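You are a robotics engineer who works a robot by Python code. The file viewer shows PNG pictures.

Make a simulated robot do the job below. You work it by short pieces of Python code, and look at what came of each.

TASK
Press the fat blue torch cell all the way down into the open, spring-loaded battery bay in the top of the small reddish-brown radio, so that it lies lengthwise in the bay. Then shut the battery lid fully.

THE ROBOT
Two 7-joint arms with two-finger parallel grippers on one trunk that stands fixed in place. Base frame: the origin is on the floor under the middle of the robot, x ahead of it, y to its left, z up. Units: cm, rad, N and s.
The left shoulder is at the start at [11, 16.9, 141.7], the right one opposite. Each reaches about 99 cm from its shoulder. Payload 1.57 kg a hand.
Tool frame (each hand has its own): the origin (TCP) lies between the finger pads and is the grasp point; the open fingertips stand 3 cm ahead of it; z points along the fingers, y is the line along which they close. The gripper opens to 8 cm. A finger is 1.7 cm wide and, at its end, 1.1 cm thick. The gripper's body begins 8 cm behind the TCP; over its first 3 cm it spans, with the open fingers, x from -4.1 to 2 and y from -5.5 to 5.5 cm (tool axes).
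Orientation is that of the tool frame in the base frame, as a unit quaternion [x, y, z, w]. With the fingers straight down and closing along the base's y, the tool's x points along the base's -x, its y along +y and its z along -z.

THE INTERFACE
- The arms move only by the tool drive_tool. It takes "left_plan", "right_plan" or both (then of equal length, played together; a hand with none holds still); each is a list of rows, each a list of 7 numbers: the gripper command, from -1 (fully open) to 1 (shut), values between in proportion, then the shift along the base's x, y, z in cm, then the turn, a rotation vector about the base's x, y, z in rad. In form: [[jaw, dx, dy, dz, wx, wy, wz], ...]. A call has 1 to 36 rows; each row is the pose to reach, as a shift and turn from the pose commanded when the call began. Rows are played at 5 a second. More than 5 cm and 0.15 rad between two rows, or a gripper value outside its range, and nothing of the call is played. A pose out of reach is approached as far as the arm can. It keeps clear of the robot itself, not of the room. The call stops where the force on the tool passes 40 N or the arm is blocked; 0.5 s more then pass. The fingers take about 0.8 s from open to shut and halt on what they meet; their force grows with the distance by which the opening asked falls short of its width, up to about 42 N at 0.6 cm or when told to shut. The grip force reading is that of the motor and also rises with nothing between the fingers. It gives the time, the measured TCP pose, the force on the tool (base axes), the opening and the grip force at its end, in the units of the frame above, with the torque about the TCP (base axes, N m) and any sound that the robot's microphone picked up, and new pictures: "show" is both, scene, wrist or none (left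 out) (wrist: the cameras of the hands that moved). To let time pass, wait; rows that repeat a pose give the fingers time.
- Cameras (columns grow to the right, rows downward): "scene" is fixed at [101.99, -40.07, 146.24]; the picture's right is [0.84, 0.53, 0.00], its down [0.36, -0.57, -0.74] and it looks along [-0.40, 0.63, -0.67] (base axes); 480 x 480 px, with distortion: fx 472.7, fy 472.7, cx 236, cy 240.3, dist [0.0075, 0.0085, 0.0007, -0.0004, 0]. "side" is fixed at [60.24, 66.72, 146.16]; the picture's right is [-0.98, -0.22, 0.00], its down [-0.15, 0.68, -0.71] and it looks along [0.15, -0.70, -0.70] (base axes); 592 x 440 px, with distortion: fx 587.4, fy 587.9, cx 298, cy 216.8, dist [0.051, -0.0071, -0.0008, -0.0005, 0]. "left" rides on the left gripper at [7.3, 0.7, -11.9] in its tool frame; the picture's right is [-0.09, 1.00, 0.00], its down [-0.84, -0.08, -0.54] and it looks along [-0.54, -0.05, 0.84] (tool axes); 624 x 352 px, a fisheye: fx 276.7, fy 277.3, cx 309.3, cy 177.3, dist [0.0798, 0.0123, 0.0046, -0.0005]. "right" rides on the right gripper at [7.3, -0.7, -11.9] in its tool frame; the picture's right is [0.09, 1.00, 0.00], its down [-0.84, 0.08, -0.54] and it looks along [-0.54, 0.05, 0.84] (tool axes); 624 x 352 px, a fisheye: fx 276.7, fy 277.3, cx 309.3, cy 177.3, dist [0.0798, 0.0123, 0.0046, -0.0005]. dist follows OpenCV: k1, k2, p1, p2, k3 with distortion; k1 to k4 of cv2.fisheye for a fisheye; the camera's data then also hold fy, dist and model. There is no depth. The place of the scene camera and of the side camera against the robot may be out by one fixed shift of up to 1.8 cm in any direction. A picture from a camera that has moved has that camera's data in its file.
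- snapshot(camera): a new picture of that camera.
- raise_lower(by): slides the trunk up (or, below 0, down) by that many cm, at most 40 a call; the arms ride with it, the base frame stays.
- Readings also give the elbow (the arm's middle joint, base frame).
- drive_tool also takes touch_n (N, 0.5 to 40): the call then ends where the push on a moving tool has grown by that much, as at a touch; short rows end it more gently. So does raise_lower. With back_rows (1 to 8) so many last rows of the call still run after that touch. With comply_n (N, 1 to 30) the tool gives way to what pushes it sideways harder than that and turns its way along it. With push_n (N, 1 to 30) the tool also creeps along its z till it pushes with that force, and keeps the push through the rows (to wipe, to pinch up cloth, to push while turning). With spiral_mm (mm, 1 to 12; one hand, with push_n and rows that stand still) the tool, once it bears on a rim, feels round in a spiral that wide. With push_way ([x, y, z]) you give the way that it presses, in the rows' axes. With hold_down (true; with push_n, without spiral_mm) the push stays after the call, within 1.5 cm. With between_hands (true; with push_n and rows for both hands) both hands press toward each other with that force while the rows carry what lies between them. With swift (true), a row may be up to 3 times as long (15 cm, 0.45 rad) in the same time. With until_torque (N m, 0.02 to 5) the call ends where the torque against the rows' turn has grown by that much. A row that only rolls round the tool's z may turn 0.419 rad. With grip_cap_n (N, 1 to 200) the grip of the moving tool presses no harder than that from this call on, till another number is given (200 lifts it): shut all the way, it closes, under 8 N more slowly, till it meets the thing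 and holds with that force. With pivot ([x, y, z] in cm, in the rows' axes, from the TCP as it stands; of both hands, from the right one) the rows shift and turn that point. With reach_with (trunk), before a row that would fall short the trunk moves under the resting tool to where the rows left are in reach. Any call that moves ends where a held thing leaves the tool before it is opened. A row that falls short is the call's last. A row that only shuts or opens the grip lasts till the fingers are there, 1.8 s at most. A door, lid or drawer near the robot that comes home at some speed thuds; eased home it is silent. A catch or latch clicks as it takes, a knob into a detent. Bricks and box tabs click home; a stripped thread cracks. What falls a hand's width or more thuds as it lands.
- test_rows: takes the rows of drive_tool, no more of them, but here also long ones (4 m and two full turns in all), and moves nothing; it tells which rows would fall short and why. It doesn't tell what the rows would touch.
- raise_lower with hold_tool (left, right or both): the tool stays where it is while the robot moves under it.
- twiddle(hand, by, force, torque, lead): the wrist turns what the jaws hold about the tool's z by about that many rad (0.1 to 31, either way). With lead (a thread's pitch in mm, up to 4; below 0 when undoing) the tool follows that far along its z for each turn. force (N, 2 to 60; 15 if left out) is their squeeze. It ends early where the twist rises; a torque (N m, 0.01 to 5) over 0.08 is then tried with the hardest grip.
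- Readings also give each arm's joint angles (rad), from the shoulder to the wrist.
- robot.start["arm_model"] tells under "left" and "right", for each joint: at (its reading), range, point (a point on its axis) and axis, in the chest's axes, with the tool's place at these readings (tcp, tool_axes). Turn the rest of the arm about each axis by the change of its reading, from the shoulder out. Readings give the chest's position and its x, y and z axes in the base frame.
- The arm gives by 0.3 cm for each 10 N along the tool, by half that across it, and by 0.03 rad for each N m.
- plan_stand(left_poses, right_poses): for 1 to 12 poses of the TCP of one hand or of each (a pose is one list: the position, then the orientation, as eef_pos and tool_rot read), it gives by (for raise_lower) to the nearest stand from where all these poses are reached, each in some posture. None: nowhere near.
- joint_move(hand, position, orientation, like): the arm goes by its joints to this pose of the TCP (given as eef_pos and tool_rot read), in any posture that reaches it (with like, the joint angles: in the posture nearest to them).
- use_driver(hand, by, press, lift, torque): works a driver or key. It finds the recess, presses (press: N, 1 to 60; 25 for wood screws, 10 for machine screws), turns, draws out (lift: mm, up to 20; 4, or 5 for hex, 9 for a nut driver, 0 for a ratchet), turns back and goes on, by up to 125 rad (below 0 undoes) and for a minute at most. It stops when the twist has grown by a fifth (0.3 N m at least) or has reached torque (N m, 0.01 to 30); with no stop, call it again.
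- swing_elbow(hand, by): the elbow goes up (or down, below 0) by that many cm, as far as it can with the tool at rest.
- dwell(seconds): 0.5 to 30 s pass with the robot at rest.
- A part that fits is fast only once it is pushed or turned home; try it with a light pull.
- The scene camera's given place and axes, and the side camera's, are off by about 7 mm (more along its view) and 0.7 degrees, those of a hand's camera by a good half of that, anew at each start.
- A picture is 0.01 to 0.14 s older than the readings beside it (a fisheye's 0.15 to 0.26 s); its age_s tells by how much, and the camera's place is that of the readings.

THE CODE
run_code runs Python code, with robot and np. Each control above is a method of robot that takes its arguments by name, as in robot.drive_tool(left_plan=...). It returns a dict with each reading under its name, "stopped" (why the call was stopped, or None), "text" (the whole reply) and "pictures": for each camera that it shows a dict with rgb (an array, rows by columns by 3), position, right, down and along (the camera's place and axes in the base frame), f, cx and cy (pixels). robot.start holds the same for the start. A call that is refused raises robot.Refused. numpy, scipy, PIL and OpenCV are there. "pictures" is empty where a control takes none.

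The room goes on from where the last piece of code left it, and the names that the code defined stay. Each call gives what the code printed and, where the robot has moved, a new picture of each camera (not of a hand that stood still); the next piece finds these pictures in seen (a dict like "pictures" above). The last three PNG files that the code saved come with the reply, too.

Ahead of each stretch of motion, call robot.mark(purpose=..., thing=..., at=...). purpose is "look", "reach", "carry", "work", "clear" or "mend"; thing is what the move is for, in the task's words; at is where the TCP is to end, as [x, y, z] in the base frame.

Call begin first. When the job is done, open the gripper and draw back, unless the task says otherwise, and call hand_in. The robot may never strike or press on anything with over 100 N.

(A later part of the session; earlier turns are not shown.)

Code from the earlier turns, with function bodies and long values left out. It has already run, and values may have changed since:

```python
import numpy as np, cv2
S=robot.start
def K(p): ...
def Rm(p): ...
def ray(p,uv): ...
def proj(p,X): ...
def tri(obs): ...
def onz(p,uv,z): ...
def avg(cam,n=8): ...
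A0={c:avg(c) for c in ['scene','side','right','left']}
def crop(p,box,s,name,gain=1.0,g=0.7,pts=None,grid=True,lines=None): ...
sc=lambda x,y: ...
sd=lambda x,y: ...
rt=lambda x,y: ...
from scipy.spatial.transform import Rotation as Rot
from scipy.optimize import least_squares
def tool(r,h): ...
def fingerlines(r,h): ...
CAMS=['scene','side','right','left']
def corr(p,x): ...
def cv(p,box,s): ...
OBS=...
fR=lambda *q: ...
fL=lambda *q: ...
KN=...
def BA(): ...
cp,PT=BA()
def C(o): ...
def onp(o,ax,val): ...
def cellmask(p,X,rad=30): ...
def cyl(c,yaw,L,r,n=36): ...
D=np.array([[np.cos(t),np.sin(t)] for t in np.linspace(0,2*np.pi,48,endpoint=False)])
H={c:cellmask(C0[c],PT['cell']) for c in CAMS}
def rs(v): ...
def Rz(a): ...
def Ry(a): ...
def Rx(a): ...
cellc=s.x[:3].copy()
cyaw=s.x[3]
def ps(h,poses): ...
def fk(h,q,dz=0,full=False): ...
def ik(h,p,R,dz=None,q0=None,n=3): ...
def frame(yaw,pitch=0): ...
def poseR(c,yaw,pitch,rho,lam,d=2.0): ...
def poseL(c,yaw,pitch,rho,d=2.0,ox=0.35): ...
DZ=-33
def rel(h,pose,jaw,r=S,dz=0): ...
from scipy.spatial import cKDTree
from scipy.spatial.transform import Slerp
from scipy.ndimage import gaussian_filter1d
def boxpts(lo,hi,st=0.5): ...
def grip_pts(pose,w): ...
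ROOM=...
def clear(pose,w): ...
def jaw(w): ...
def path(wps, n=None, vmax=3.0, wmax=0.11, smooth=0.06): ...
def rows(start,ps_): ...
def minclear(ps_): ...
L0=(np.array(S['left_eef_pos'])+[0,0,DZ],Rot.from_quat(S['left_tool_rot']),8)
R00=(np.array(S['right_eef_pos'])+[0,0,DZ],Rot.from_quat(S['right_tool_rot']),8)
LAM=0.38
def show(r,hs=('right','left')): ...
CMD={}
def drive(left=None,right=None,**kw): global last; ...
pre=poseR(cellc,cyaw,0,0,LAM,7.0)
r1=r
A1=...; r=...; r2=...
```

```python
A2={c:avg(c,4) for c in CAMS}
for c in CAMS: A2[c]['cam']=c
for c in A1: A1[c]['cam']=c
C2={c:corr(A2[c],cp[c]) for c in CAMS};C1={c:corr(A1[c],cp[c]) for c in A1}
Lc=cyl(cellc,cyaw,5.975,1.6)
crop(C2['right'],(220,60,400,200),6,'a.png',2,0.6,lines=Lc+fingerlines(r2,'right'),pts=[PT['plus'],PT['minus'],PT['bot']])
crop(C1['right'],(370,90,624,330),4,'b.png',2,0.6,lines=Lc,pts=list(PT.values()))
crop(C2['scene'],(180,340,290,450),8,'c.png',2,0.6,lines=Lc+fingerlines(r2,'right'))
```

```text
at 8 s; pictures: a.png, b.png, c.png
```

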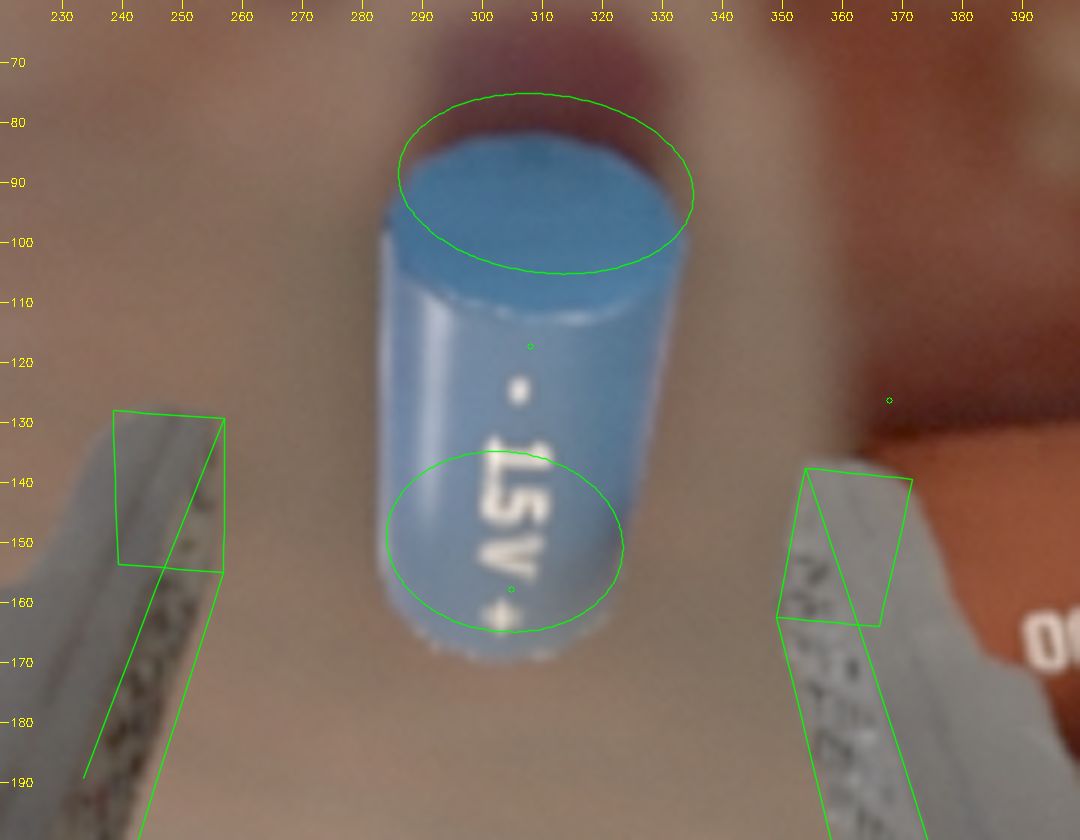

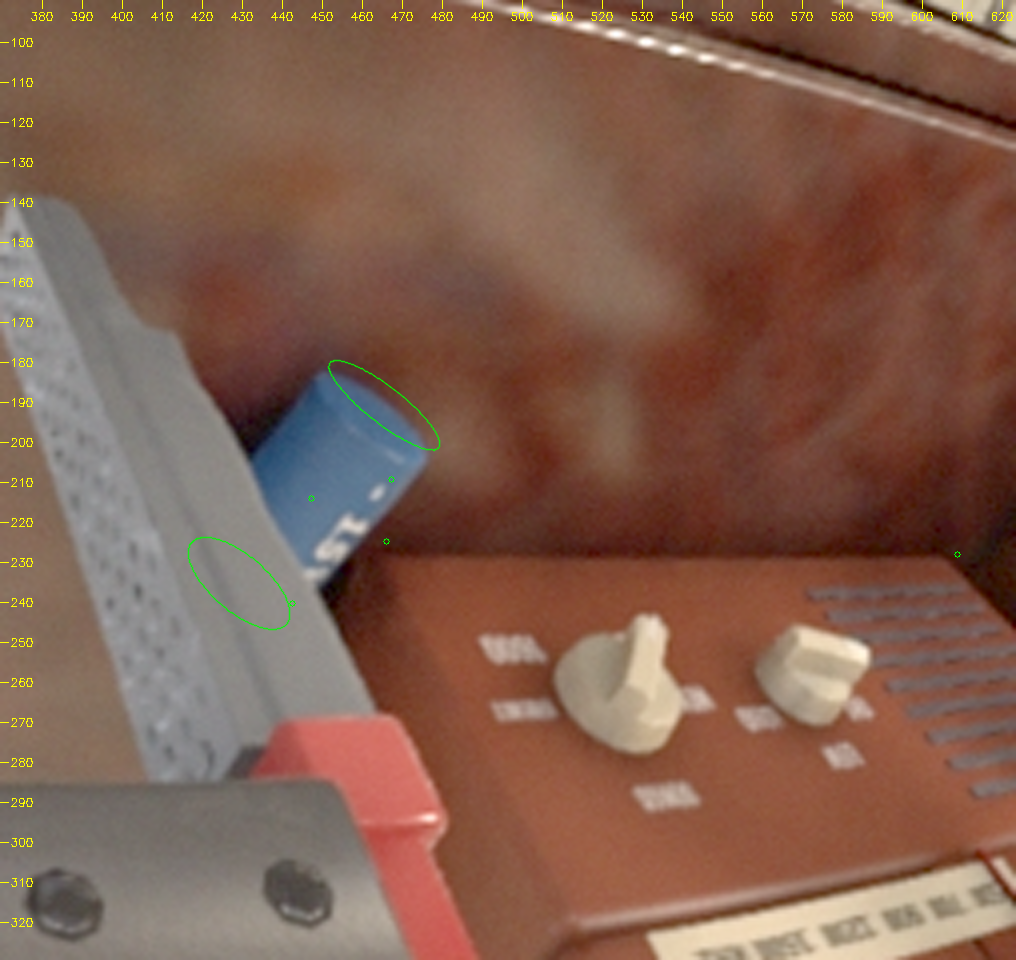

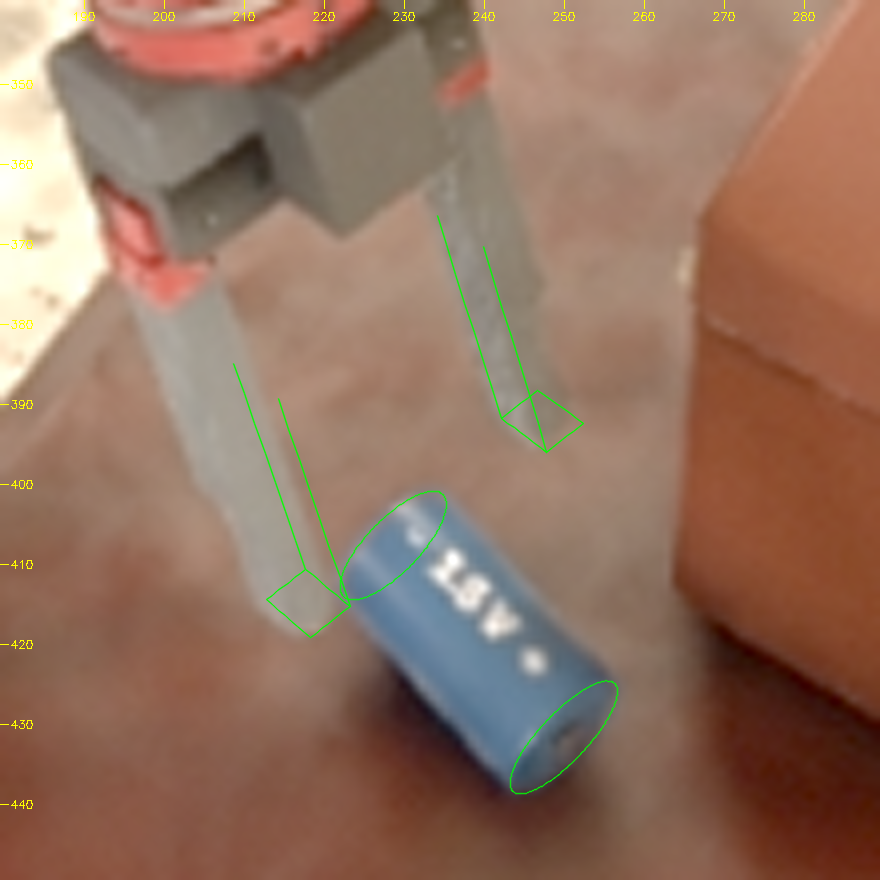

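```python
r2a=cv(A2['right'],(220,60),6);r1b=cv(A1['right'],(370,90),4);s2c=cv(A2['scene'],(180,340),8)
OBS['plus']+= [r2a(501,616)];OBS['minus']+=[r2a(519,391),r1b(376,493)]
OBS['top_front_near']+=[r1b(568,922)]
OBS['bot_far']+=[r1b(947,560)]
t2,R2=tool(r2,'right');f2=lambda *q:t2+R2@np.array(q)
KN+=[(f2(-.8,2.85,3),s2c(543,450)),(f2(-.7,-3.85,3),s2c(310,636))]
cp,PT=BA()
C0={c:corr(A0[c],cp[c]) for c in CAMS};C2={c:corr(A2[c],cp[c]) for c in CAMS};C1={c:corr(A1[c],cp[c]) for c in A1}
views=[(C0[c],H[c]) for c in CAMS]+[(C2['right'],cellmask(C2['right'],PT['cell'],65))]
def rs(v):
    Q=np.concatenate(cyl(v[:3],v[3],v[4],v[5]))
    return np.concatenate([(proj(p,Q)@D.T).max(0)-(h@D.T).max(0)-v[6] for p,h in views])
s=least_squares(rs,np.r_[PT['cell'],-.27,6,1.7,0]);print(s.x,np.std(s.fun))
d=PT['plus']-PT['minus'];print(np.arctan2(d[1],d[0]))
```

```text
scene [-1.397  0.288  1.135 -0.003 -0.007 -0.008]
side [ 1.528 -0.333  1.629 -0.003 -0.005 -0.003]
right [ 0.478 -0.104 -0.39  -0.011 -0.    -0.001]
left [ 0.242  0.372  1.023 -0.002  0.002  0.004]
top_front_near [81.48 -1.47 75.69] [0.11 0.14 0.25] [10.8, 3.7, 8.6, 1.2, 27.4]
top_front_mid [81.07 11.61 77.64] [0.11 0.1  0.13] [0.0, 0.9, 1.7]
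top_front_far [80.74 27.   77.66] [0.1  0.11 0.13] [0.3, 0.5, 0.2, 1.1]
top_back_far [90.52 27.14 77.51] [0.13 0.12 0.16] [0.9, 0.1, 1.7]
lid_near [87.18 12.21 82.32] [0.1  0.12 0.13] [0.0, 0.0]
lid_far [87.12 26.68 82.33] [0.11 0.11 0.12] [0.2, 0.3, 0.4, 0.2]
tab [87.31 19.35 83.44] [0.1  0.11 0.12] [0.7, 0.4, 0.2]
ant [89.93 23.26 78.65] [0.12 0.12 0.15] [0.1, 0.1]
bay_front_far [83.53 26.57 77.6 ] [0.11 0.11 0.14] [0.3, 0.6, 0.5, 0.6]
cell [78.21 -4.67 63.22] [0.1  0.11 0.17] [0.3, 0.1, 0.4, 0.0]
plus [80.07 -5.25 65.13] [0.1  0.08 0.1 ] [0.2, 0.8, 0.2, 0.2]
minus [76.29 -4.19 65.09] [0.07 0.07 0.08] [0.1, 0.7, 0.8, 0.2, 0.3]
bot [81.02 -0.29 61.6 ] [0.13 0.21 0.38] [0.7, 0.9]
bot_far [80.8  26.75 62.25] [0.13 0.17 0.15] [0.5, 0.3, 0.4]
h_front [67.82 30.04 80.36] [0.1  0.1  0.14] [1.6, 0.5, 1.1, 0.7]
h_mid [81.91 30.03 81.52] [0.1  0.1  0.12] [0.1, 0.2, 0.3, 0.7]
h_back [95.68 29.99 81.45] [0.18 0.14 0.23] [4.2, 0.3, 0.4, 1.6]
t_back [115.77 -17.48  61.08] [0.27 0.2  0.33] [0.3, 0.4]
t_front [ 66.09 -17.61  60.53] [0.15 0.14 0.39] [0.5, 0.3]
knob [64.52 39.93 68.88] [0.14 0.17 0.24] [0.1, 0.1]
knob2 [64.53 49.86 68.87] [0.17 0.21 0.28] [0.5, 0.6]
[[-2.3, -0.1], [-2.0, -0.6], [2.4, 0.6], [2.0, 0.2], [0.1, -0.5], [0.7, 0.7], [0.0, -1.0], [-0.4, 0.9], [-0.5, 0.8], [-0.3, 0.3], [1.0, -2.2], [-0.4, -0.2], [0.4, -0.2], [-0.1, -0.7], [-0.4, -0.6], [-0.7, -1.4]]
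[78.225 -4.755 63.262 -0.309  5.922  1.591 -0.054] 0.5330722227093967
-0.27280037039443905
at 8 s; pictures: none, as the robot has not moved
```

```python
OBS['top_front_near'].pop()
cp,PT=BA()
C0={c:corr(A0[c],cp[c]) for c in CAMS};C2={c:corr(A2[c],cp[c]) for c in CAMS};C1={c:corr(A1[c],cp[c]) for c in A1}
views=[(C0[c],H[c]) for c in CAMS]+[(C2['right'],cellmask(C2['right'],PT['cell'],65))]
s=least_squares(rs,np.r_[PT['cell'],-.27,6,1.7,0]);print(s.x,np.std(s.fun))
d=PT['plus']-PT['minus'];print(np.arctan2(d[1],d[0]))
crop(C2['right'],(220,60,400,200),6,'a.png',2,0.6,lines=cyl(s.x[:3],*s.x[3:6])+fingerlines(r2,'right'),pts=[PT['plus'],PT['minus'],PT['bot']])
```

```text
scene [-1.462  0.295  1.252 -0.003 -0.007 -0.008]
side [ 1.545 -0.292  1.751 -0.002 -0.005  0.   ]
right [ 0.421 -0.145 -0.149 -0.012  0.003  0.   ]
left [ 0.29   0.349  0.998 -0.003 -0.001  0.001]
top_front_near [80.96 -0.7  77.48] [0.09 0.09 0.12] [0.3, 0.2, 0.2, 0.3]
top_front_mid [81.06 11.54 77.72] [0.11 0.1  0.13] [0.1, 0.8, 1.7]
top_front_far [80.75 26.91 77.75] [0.1  0.1  0.13] [0.3, 0.5, 0.3, 1.0]
top_back_far [90.51 27.03 77.63] [0.13 0.12 0.16] [0.8, 0.1, 1.6]
lid_near [87.15 12.13 82.42] [0.1  0.11 0.12] [0.1, 0.0]
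lid_far [87.12 26.58 82.42] [0.11 0.1  0.12] [0.3, 0.2, 0.6, 0.3]
tab [87.28 19.25 83.51] [0.1  0.1  0.11] [0.6, 0.4, 0.2]
ant [89.92 23.16 78.77] [0.12 0.12 0.14] [0.1, 0.1]
bay_front_far [83.54 26.47 77.7 ] [0.11 0.1  0.13] [0.4, 0.6, 0.4, 0.8]
cell [78.21 -4.69 63.42] [0.11 0.1  0.16] [0.4, 0.2, 0.6, 0.4]
plus [80.04 -5.23 65.16] [0.1  0.06 0.09] [0.2, 0.2, 0.4, 0.1]
minus [76.31 -4.21 65.07] [0.08 0.06 0.09] [0.4, 0.5, 0.6, 0.5, 0.9]
bot [81.03 -0.31 61.76] [0.14 0.22 0.38] [0.7, 1.1]
bot_far [80.83 26.64 62.28] [0.13 0.16 0.14] [0.5, 0.1, 0.3]
h_front [67.87 29.95 80.39] [0.1  0.09 0.14] [1.7, 0.4, 1.1, 0.7]
h_mid [81.92 29.93 81.59] [0.1  0.09 0.12] [0.1, 0.2, 0.3, 0.6]
h_back [95.65 29.89 81.59] [0.17 0.14 0.21] [4.4, 0.2, 0.5, 1.4]
t_back [115.45 -17.35  61.5 ] [0.27 0.2  0.31] [0.0, 0.0]
t_front [ 66.15 -17.51  61.07] [0.14 0.13 0.36] [0.3, 0.2]
knob [64.57 39.77 69.02] [0.14 0.16 0.24] [0.0, 0.0]
knob2 [64.56 49.68 69.04] [0.16 0.2  0.28] [0.4, 0.5]
[[-1.3, -0.2], [-1.2, -0.4], [1.4, 0.3], [1.1, 0.3], [0.2, -0.6], [0.8, 0.5], [-0.0, -0.9], [-0.5, 1.0], [-0.5, 0.9], [-0.3, 0.4], [0.9, -1.9], [-0.3, -0.4], [0.5, -0.4], [-0.1, -0.4], [-0.4, -0.4], [-0.7, -1.1]]
[78.204 -4.749 63.356 -0.308  5.865  1.544 -0.26 ] 0.4507817456970989
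-0.26697152826561893
at 8 s; pictures: a.png
```

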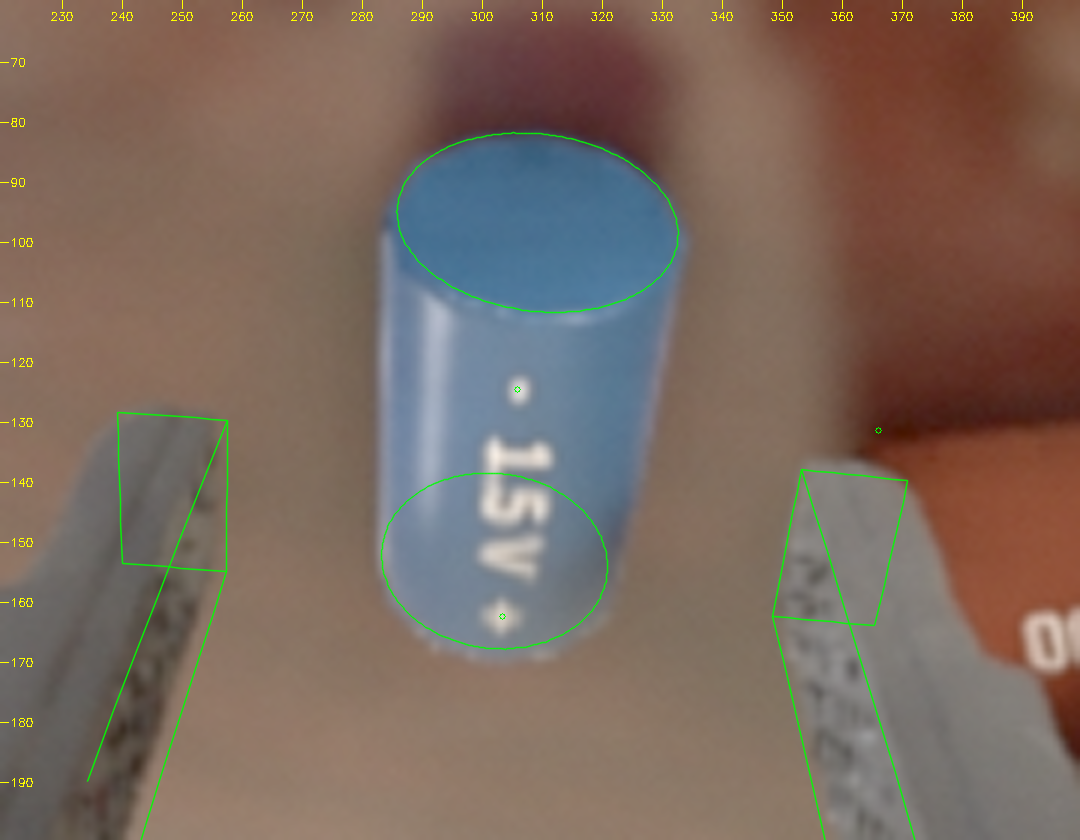

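```python
cellc=np.array([78.2,-4.73,63.42]);cyaw=-0.293;DR=2.1
g=poseR(cellc,cyaw,0,0,LAM,DR)
robot.mark(purpose='reach',thing='blue torch cell',at=[float(v) for v in g[0]])
pp=path([CMD['right'],(*g,5.6)],n=5)+[(*g,0)]
print(minclear(pp[:-1]))
r=drive(right=pp,grip_cap_n=22);show(r);print(r['text'])
```

```text
{'radio': 0.7, 'knobs': 1.9, 'lid': 13.7, 'harm': 26.3, 'table': 0.9}
t 10.5 stopped None
right [77.23 -4.45 65.37] [ 0.144  0.971 -0.029  0.188] F [0.4, -0.1, 1.0] w 3.23 g 19.4 q [0.274, 0.543, -0.374, -0.019, -0.237, -0.421, 0.812]
left [60.84 37.11 82.14] [ 0.     1.     0.    -0.001] F [0.3, 0.9, -0.1] w 8.0 g 0.0 q [1.251, 0.642, -0.534, 0.093, 0.361, -0.696, -0.026]
time: 10.5
left_eef_pos: [60.84, 37.11, 82.14]
left_tool_rot: [0.0, 1.0, 0.0, -0.001]
left_contact_force: [0.3, 0.9, -0.1]
left_ft_torque: [-0.03, 0.01, 0.02]
left_width: 8.0
left_gripper_force: 0.0
left_joint angles: [1.251, 0.642, -0.534, 0.093, 0.361, -0.696, -0.026]
left_elbow: [41.48, 36.47, 103.7]
right_eef_pos: [77.23, -4.45, 65.37]
right_tool_rot: [0.144, 0.971, -0.029, 0.188]
right_contact_force: [0.4, -0.1, 1.0]
right_ft_torque: [0.01, -0.05, 0.0]
right_width: 3.23
right_gripper_force: 19.4
right_joint angles: [0.274, 0.543, -0.374, -0.019, -0.237, -0.421, 0.812]
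right_elbow: [50.58, -9.71, 92.87]
right joints allow a turn about the tool's z of: [2.443, -3.665]
trunk travel left (down, up): [-39.3, 49.7]
chest position: [0.31, 0.2, 99.39]
chest axes: [[1.0, 0.0, -0.0033], [0.0, 1.0, -0.0011], [0.0033, 0.0011, 1.0]]
at 10 s; pictures: scene, right, side
```

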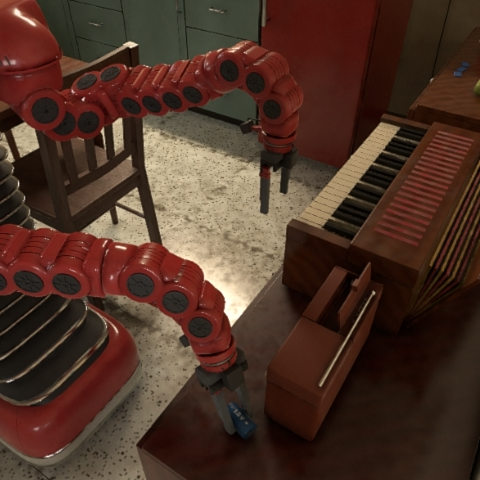

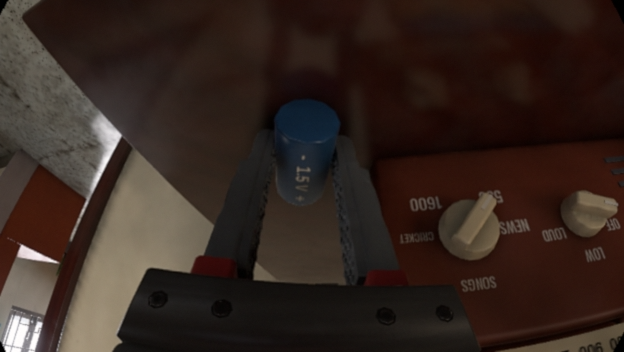

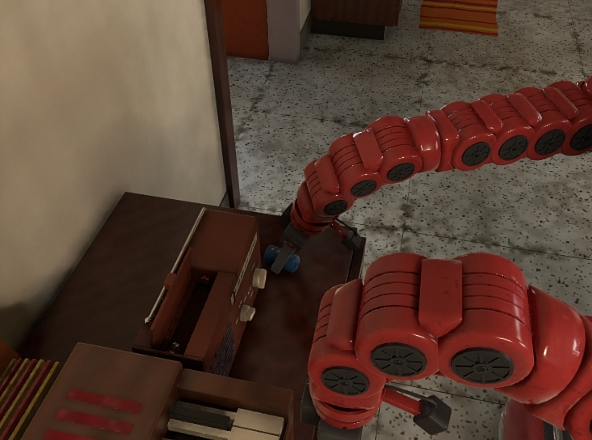

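```python
r3=r;A3={'right':avg('right',3)};A3['right']['cam']='right'
HC,HY,HP,HR,HL=np.array([72,1,78.]),-.6,.4,1.25,-.4
pr=poseR(HC,HY,HP,HR,LAM,DR);plp=poseL(HC,HY,HP,HL,7.5)
pl_=path([CMD['left'],(*plp,8)]);n=len(pl_)
pr_=path([CMD['right'],(g[0]+[-1.3,0.1,3.5],g[1],0),(*pr,0)],n=n)
print(n,minclear(pl_),minclear([(p,R,3.3) for p,R,w in pr_]))
dm=[round(cKDTree(grip_pts(a,3.3)).query(grip_pts(b,8))[0].min(),1) for a,b in zip(pr_,pl_)];print(dm)
assert min(dm)>2.5
robot.mark(purpose='carry',thing='blue torch cell',at=[float(v) for v in pr[0]])
r=drive(left=pl_,right=pr_);show(r);r4=r
```

```text
15 {'radio': 7.0, 'knobs': 10.3, 'lid': 12.4, 'harm': 3.2, 'table': 17.5} {'radio': 0.9, 'knobs': 2.2, 'lid': 13.7, 'harm': 26.5, 'table': 1.3}
[np.float64(25.8), np.float64(24.8), np.float64(23.5), np.float64(22.3), np.float64(20.6), np.float64(18.2), np.float64(15.5), np.float64(13.1), np.float64(11.2), np.float64(9.4), np.float64(6.9), np.float64(5.0), np.float64(3.5), np.float64(3.2), np.float64(3.1)]
t 15.4 stopped None
right [69.85  0.09 78.29] [0.217 0.718 0.468 0.467] F [0.1, -0.8, -1.6] w 3.23 g 20.4 q [0.103, 0.084, -0.492, 0.517, 0.04, -0.398, 0.106]
left [71.44  5.48 84.38] [-0.413  0.869 -0.261 -0.081] F [-0.6, 0.3, 0.4] w 8.0 g 0.2 q [0.531, 0.607, -0.3, 0.058, 0.702, -0.6, 1.19]
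at 15 s; pictures: scene, right, left, side
```

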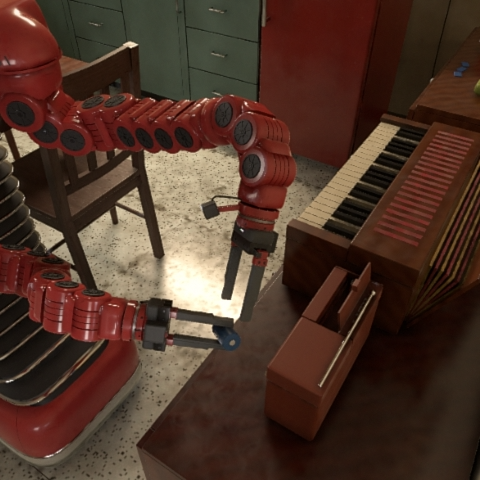

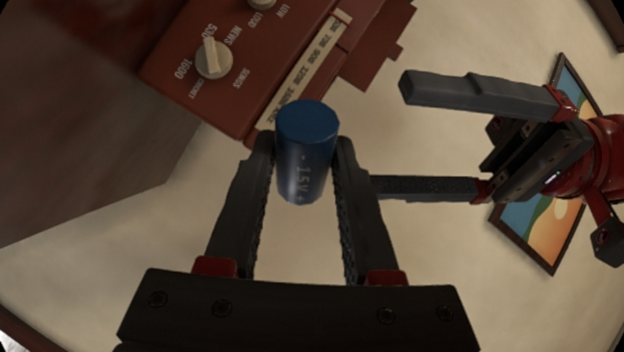

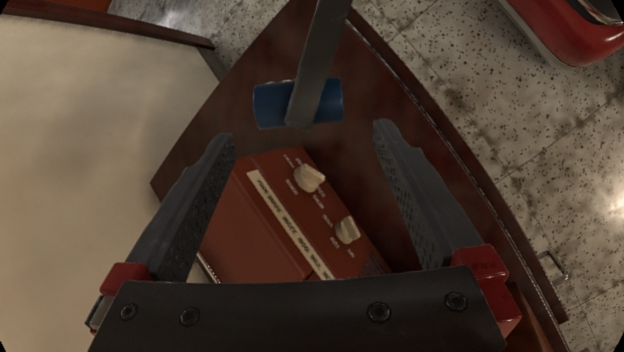

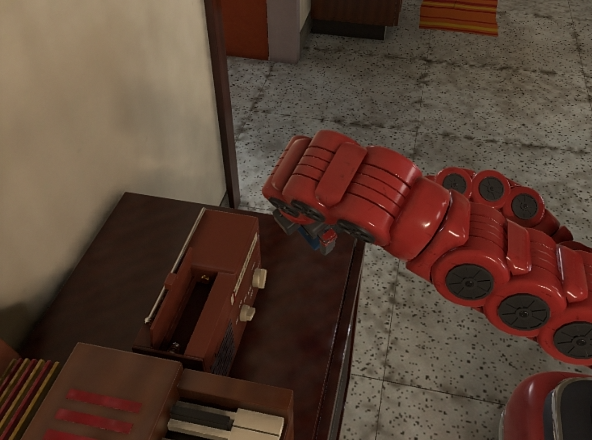

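```python
def look(n=4,cams=CAMS):
    A={c:avg(c,n) for c in cams}
    for c in cams: A[c]['cam']=c
    return A,{c:corr(A[c],cp[c]) for c in cams}
A4,C4=look()
def cyl3(c,a,L,r,n=36):
    a=np.array(a)/np.linalg.norm(a);b=np.cross([0,0,1],a);b/=np.linalg.norm(b);e=np.cross(a,b);t=np.linspace(0,2*np.pi,n)
    ring=r*(np.outer(np.cos(t),b)+np.outer(np.sin(t),e));return [c+a*L/2+ring,c-a*L/2+ring]
t3,R3=tool(r3,'right');t4,R4=tool(r4,'right')
cin=R3.T@(cellc-t3);cin[1]=0;ain=R3.T@frame(cyaw)[0];ain[1]=0
c4=t4+R4@cin;a4=R4@ain;print(cin,c4,a4,frame(HY,HP)[0])
Lc=cyl3(c4,a4,5.95,1.64)
FL=fingerlines(r4,'right')+fingerlines(r4,'left')
crop(C4['left'],(200,50,420,260),5,'a.png',2.5,0.6,lines=Lc+FL,pts=list(PT.values()))
crop(C4['right'],(220,0,480,230),4,'b.png',2.5,0.6,lines=Lc+FL,pts=list(PT.values()))
crop(C4['scene'],(190,270,280,360),10,'c.png',2,0.6,lines=Lc+FL)
```

```text
[-0.208  0.     2.186] [71.858  0.96  78.113] [ 0.762 -0.519  0.387] [ 0.76  -0.52   0.389]
at 15 s; pictures: a.png, b.png, c.png
```

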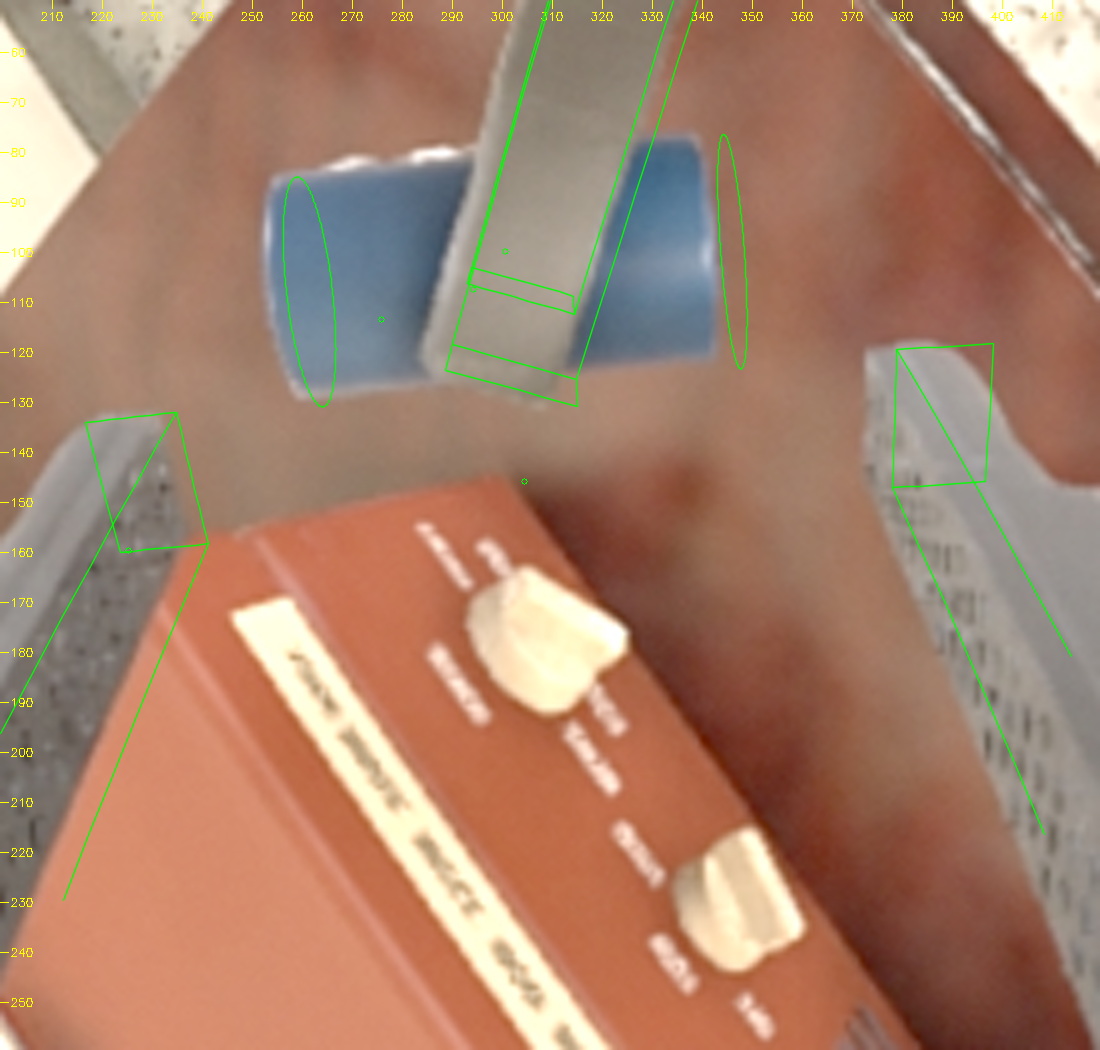

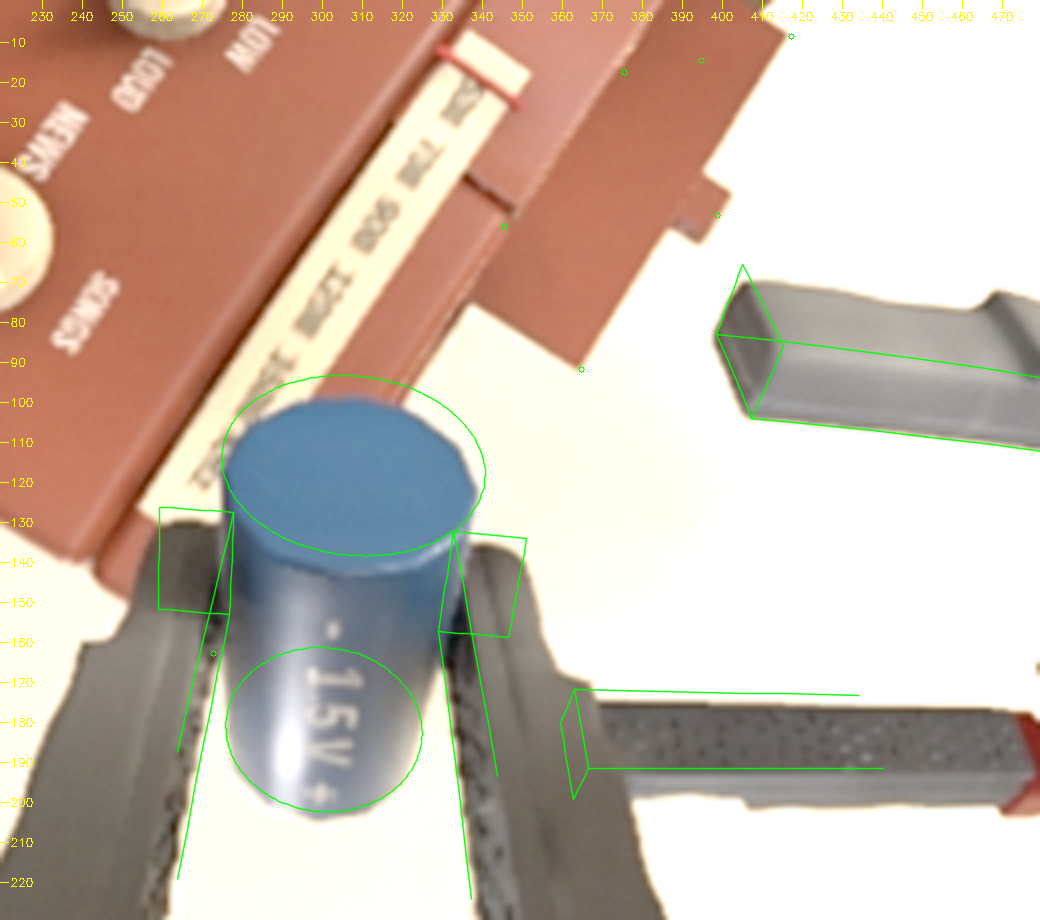

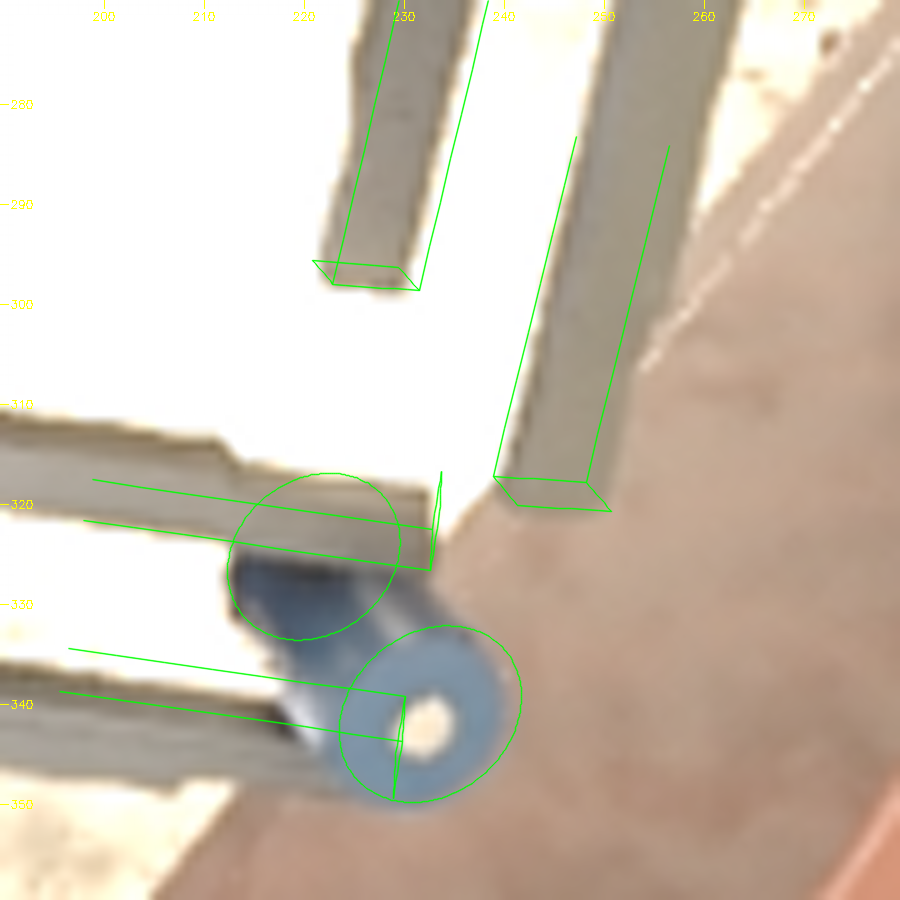

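```python
MOUNT={}
for h,lst in dict(right=[(S,A0),(r1,A1),(r2,A2),(r3,A3),(r4,A4)],left=[(S,A0),(r1,A1),(r2,A2),(r4,A4)]).items():
    ts=[];Rs=[]
    for rr,A in lst:
        t,R=tool(rr,h);ts.append(R.T@(A[h]['position']-t));Rs.append(R.T@Rm(A[h]));print(h,ts[-1],Rot.from_matrix(Rs[-1]).as_rotvec())
    MOUNT[h]=(np.mean(ts,0),Rot.from_matrix(Rs).mean().as_matrix())
print(MOUNT)
def toolcam(p,h):
    R=Rm(p)@MOUNT[h][1].T;return p['position']-R@MOUNT[h][0],R
for h in('left','right'):
    print(h,'cmd',CMD[h][0],'read',r4[h+'_eef_pos'],'cam',toolcam(A4[h],h)[0],'seen',toolcam(seen[h],h)[0])
rr=robot.snapshot(camera='left');print(rr.keys(),rr['text'])
```

```text
right [  7.292  -0.808 -11.924] [-0.464 -0.422  1.436]
right [  7.242  -0.898 -11.824] [-0.462 -0.422  1.436]
right [  7.354  -0.834 -11.864] [-0.461 -0.422  1.432]
right [  7.277  -0.866 -11.876] [-0.465 -0.421  1.435]
right [  7.132  -0.819 -11.882] [-0.462 -0.422  1.435]
left [  7.384   0.74  -11.865] [-0.434 -0.475  1.613]
left [  7.434   0.63  -11.825] [-0.433 -0.476  1.612]
left [  7.144   0.6   -11.756] [-0.431 -0.476  1.614]
left [  7.429   0.538 -11.675] [-0.434 -0.478  1.611]
{'right': (array([  7.26 ,  -0.845, -11.874]), array([[ 0.092, -0.837, -0.539],
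       [ 0.996,  0.078,  0.05 ],
       [-0.   , -0.541,  0.841]])), 'left': (array([  7.347,   0.627, -11.78 ]), array([[-0.092, -0.836, -0.54 ],
       [ 0.996, -0.077, -0.051],
       [ 0.001, -0.543,  0.84 ]]))}
left cmd [71.655  5.166 84.237] read [71.44, 5.48, 84.38] cam [71.476  5.343 84.358] seen [71.476  5.343 84.358]
right cmd [70.165  0.013 78.263] read [69.85, 0.09, 78.29] cam [69.902  0.009 78.361] seen [69.902  0.009 78.361]
dict_keys(['stopped', 'text', 'taken', 'pictures']) taken
at 15 s; pictures: none, as the robot has not moved
```

```python
for h in('left','right'):
    t,R=tool(S,h);MOUNT[h]=(R.T@(A0[h]['position']-t),R.T@Rm(A0[h]))
def camfingers(p,h,w):
    t,R=toolcam(p,h);return fingerlines({h+'_eef_pos':t,h+'_tool_rot':Rot.from_matrix(R).as_quat(),h+'_width':w},h)
def cellmask2(p,X,rad):
    u,v=proj(p,X)[0].astype(int);x0,y0=max(u-rad,0),max(v-rad,0)
    im=cv2.resize(p['rgb'][y0:v+rad,x0:u+rad].astype(np.float32),None,fx=6,fy=6,interpolation=cv2.INTER_CUBIC)
    m=((im[...,2]-im[...,0])>5).astype(np.uint8);m=cv2.morphologyEx(m,cv2.MORPH_OPEN,np.ones((9,9)))
    cs,_=cv2.findContours(m,cv2.RETR_EXTERNAL,cv2.CHAIN_APPROX_NONE);c=np.concatenate([c for c in cs if cv2.contourArea(c)>36*100])
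    return (cv2.convexHull(c).reshape(-1,2)+.5)/6-.5+[x0,y0]
V=[(C4['left'],cellmask2(C4['left'],c4,70)),(C4['right'],cellmask2(C4['right'],c4,70)),(C4['scene'],cellmask2(C4['scene'],c4,25))]
def rs2(v):
    Q=np.concatenate(cyl3(v[:3],frame(v[3],v[4])[0],v[5],v[6]))
    return np.concatenate([w*((proj(p,Q)@D.T).max(0)-(h@D.T).max(0)) for (p,h),w in zip(V,(1,1,.3))])
s=least_squares(rs2,np.r_[c4,HY,HP,5.9,1.6],loss='soft_l1');print(s.x,np.std(s.fun))
tl,Rl=toolcam(A4['left'],'left');print('cell in left tool',Rl.T@(s.x[:3]-tl),Rl.T@frame(*s.x[3:5])[0])
Lc=cyl3(s.x[:3],frame(*s.x[3:5])[0],*s.x[5:7]);FL=camfingers(A4['left'],'left',8)+camfingers(A4['right'],'right',3.23)
crop(C4['left'],(200,50,420,200),5,'a.png',2.5,0.6,lines=Lc+FL)
crop(C4['right'],(220,50,480,230),4,'b.png',2.5,0.6,lines=Lc+FL)
```

```text
[72.045  0.77  78.17  -0.61   0.402  5.809  1.492] 1.2845114603127832
cell in left tool [ 0.573 -0.287  7.606] [ 0.009 -1.    -0.   ]
at 15 s; pictures: a.png, b.png
```

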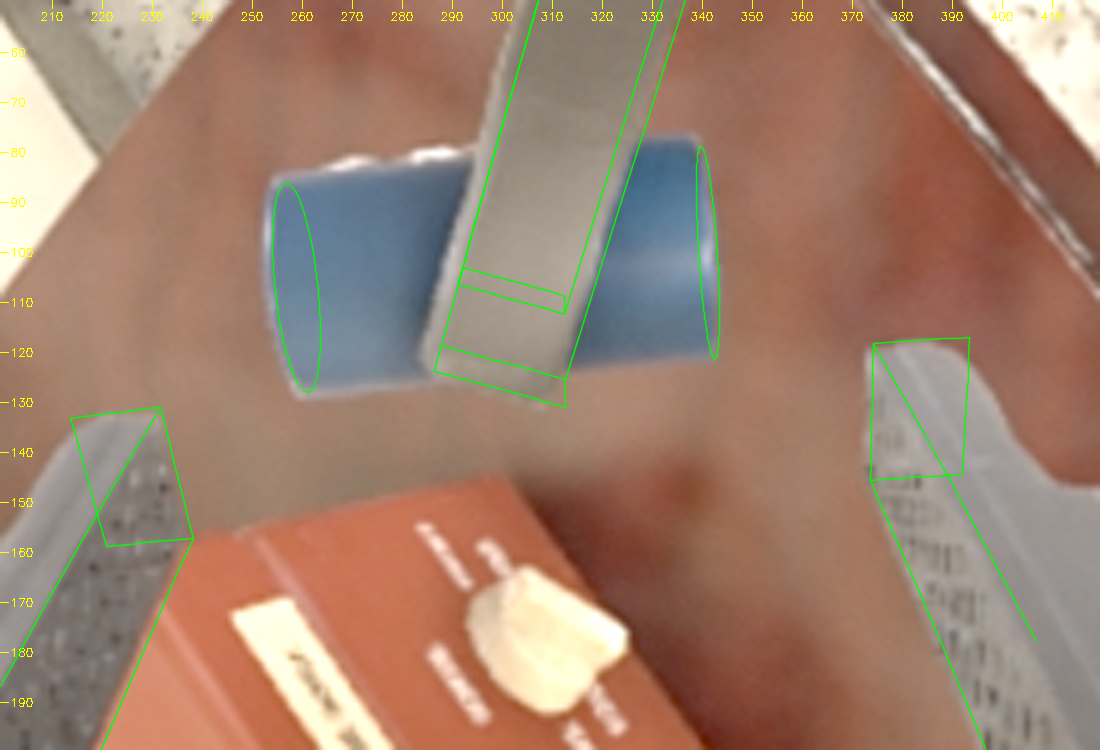

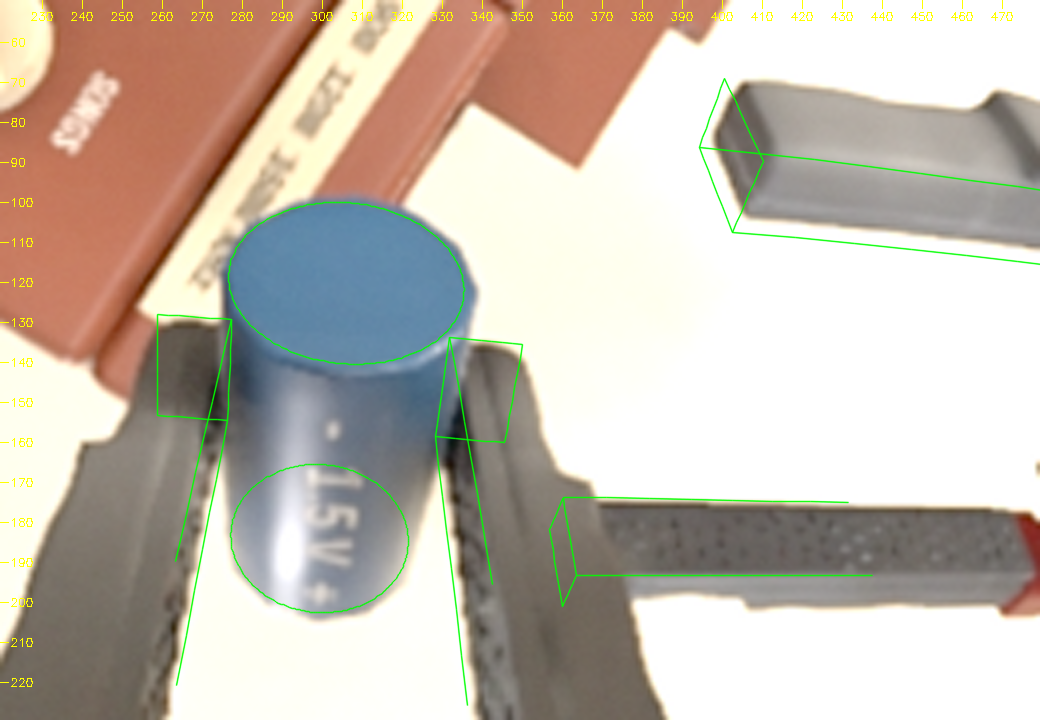

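```python
tgt=(CMD['left'][0]+Rl@np.array([.27,-.29,5.65]),CMD['left'][1])
robot.mark(purpose='reach',thing='blue torch cell',at=[float(v) for v in tgt[0]])
pp=path([CMD['left'],(*tgt,8)],n=5)+[(*tgt,0)]
r=drive(left=pp,grip_cap_n=28);show(r);r5=r
A5,C5=look(2)
tl,Rl=toolcam(A5['left'],'left')
Lc=cyl3(tl+Rl@[.3,0,2.05],-Rl[:,1],5.9,1.6);FL=camfingers(A5['left'],'left',r['left_width'])
crop(C5['left'],(200,70,420,220),5,'a.png',2.5,0.6,lines=Lc+FL)
crop(C5['right'],(220,50,480,230),4,'b.png',2.5,0.6)
crop(C5['scene'],(190,280,280,370),10,'c.png',2,0.6)
```

```text
t 18.1 stopped None
right [69.83  0.07 78.29] [0.217 0.718 0.468 0.467] F [-0.1, -2.1, -1.0] w 3.23 g 19.8 q [0.105, 0.084, -0.497, 0.517, 0.037, -0.398, 0.096]
left [71.97  1.97 79.68] [-0.413  0.868 -0.262 -0.082] F [1.3, 1.7, 0.7] w 6.07 g 24.6 q [0.466, 0.559, -0.304, 0.079, 0.602, -0.585, 1.211]
at 18 s; pictures: scene, left, side, a.png, b.png, c.png
```

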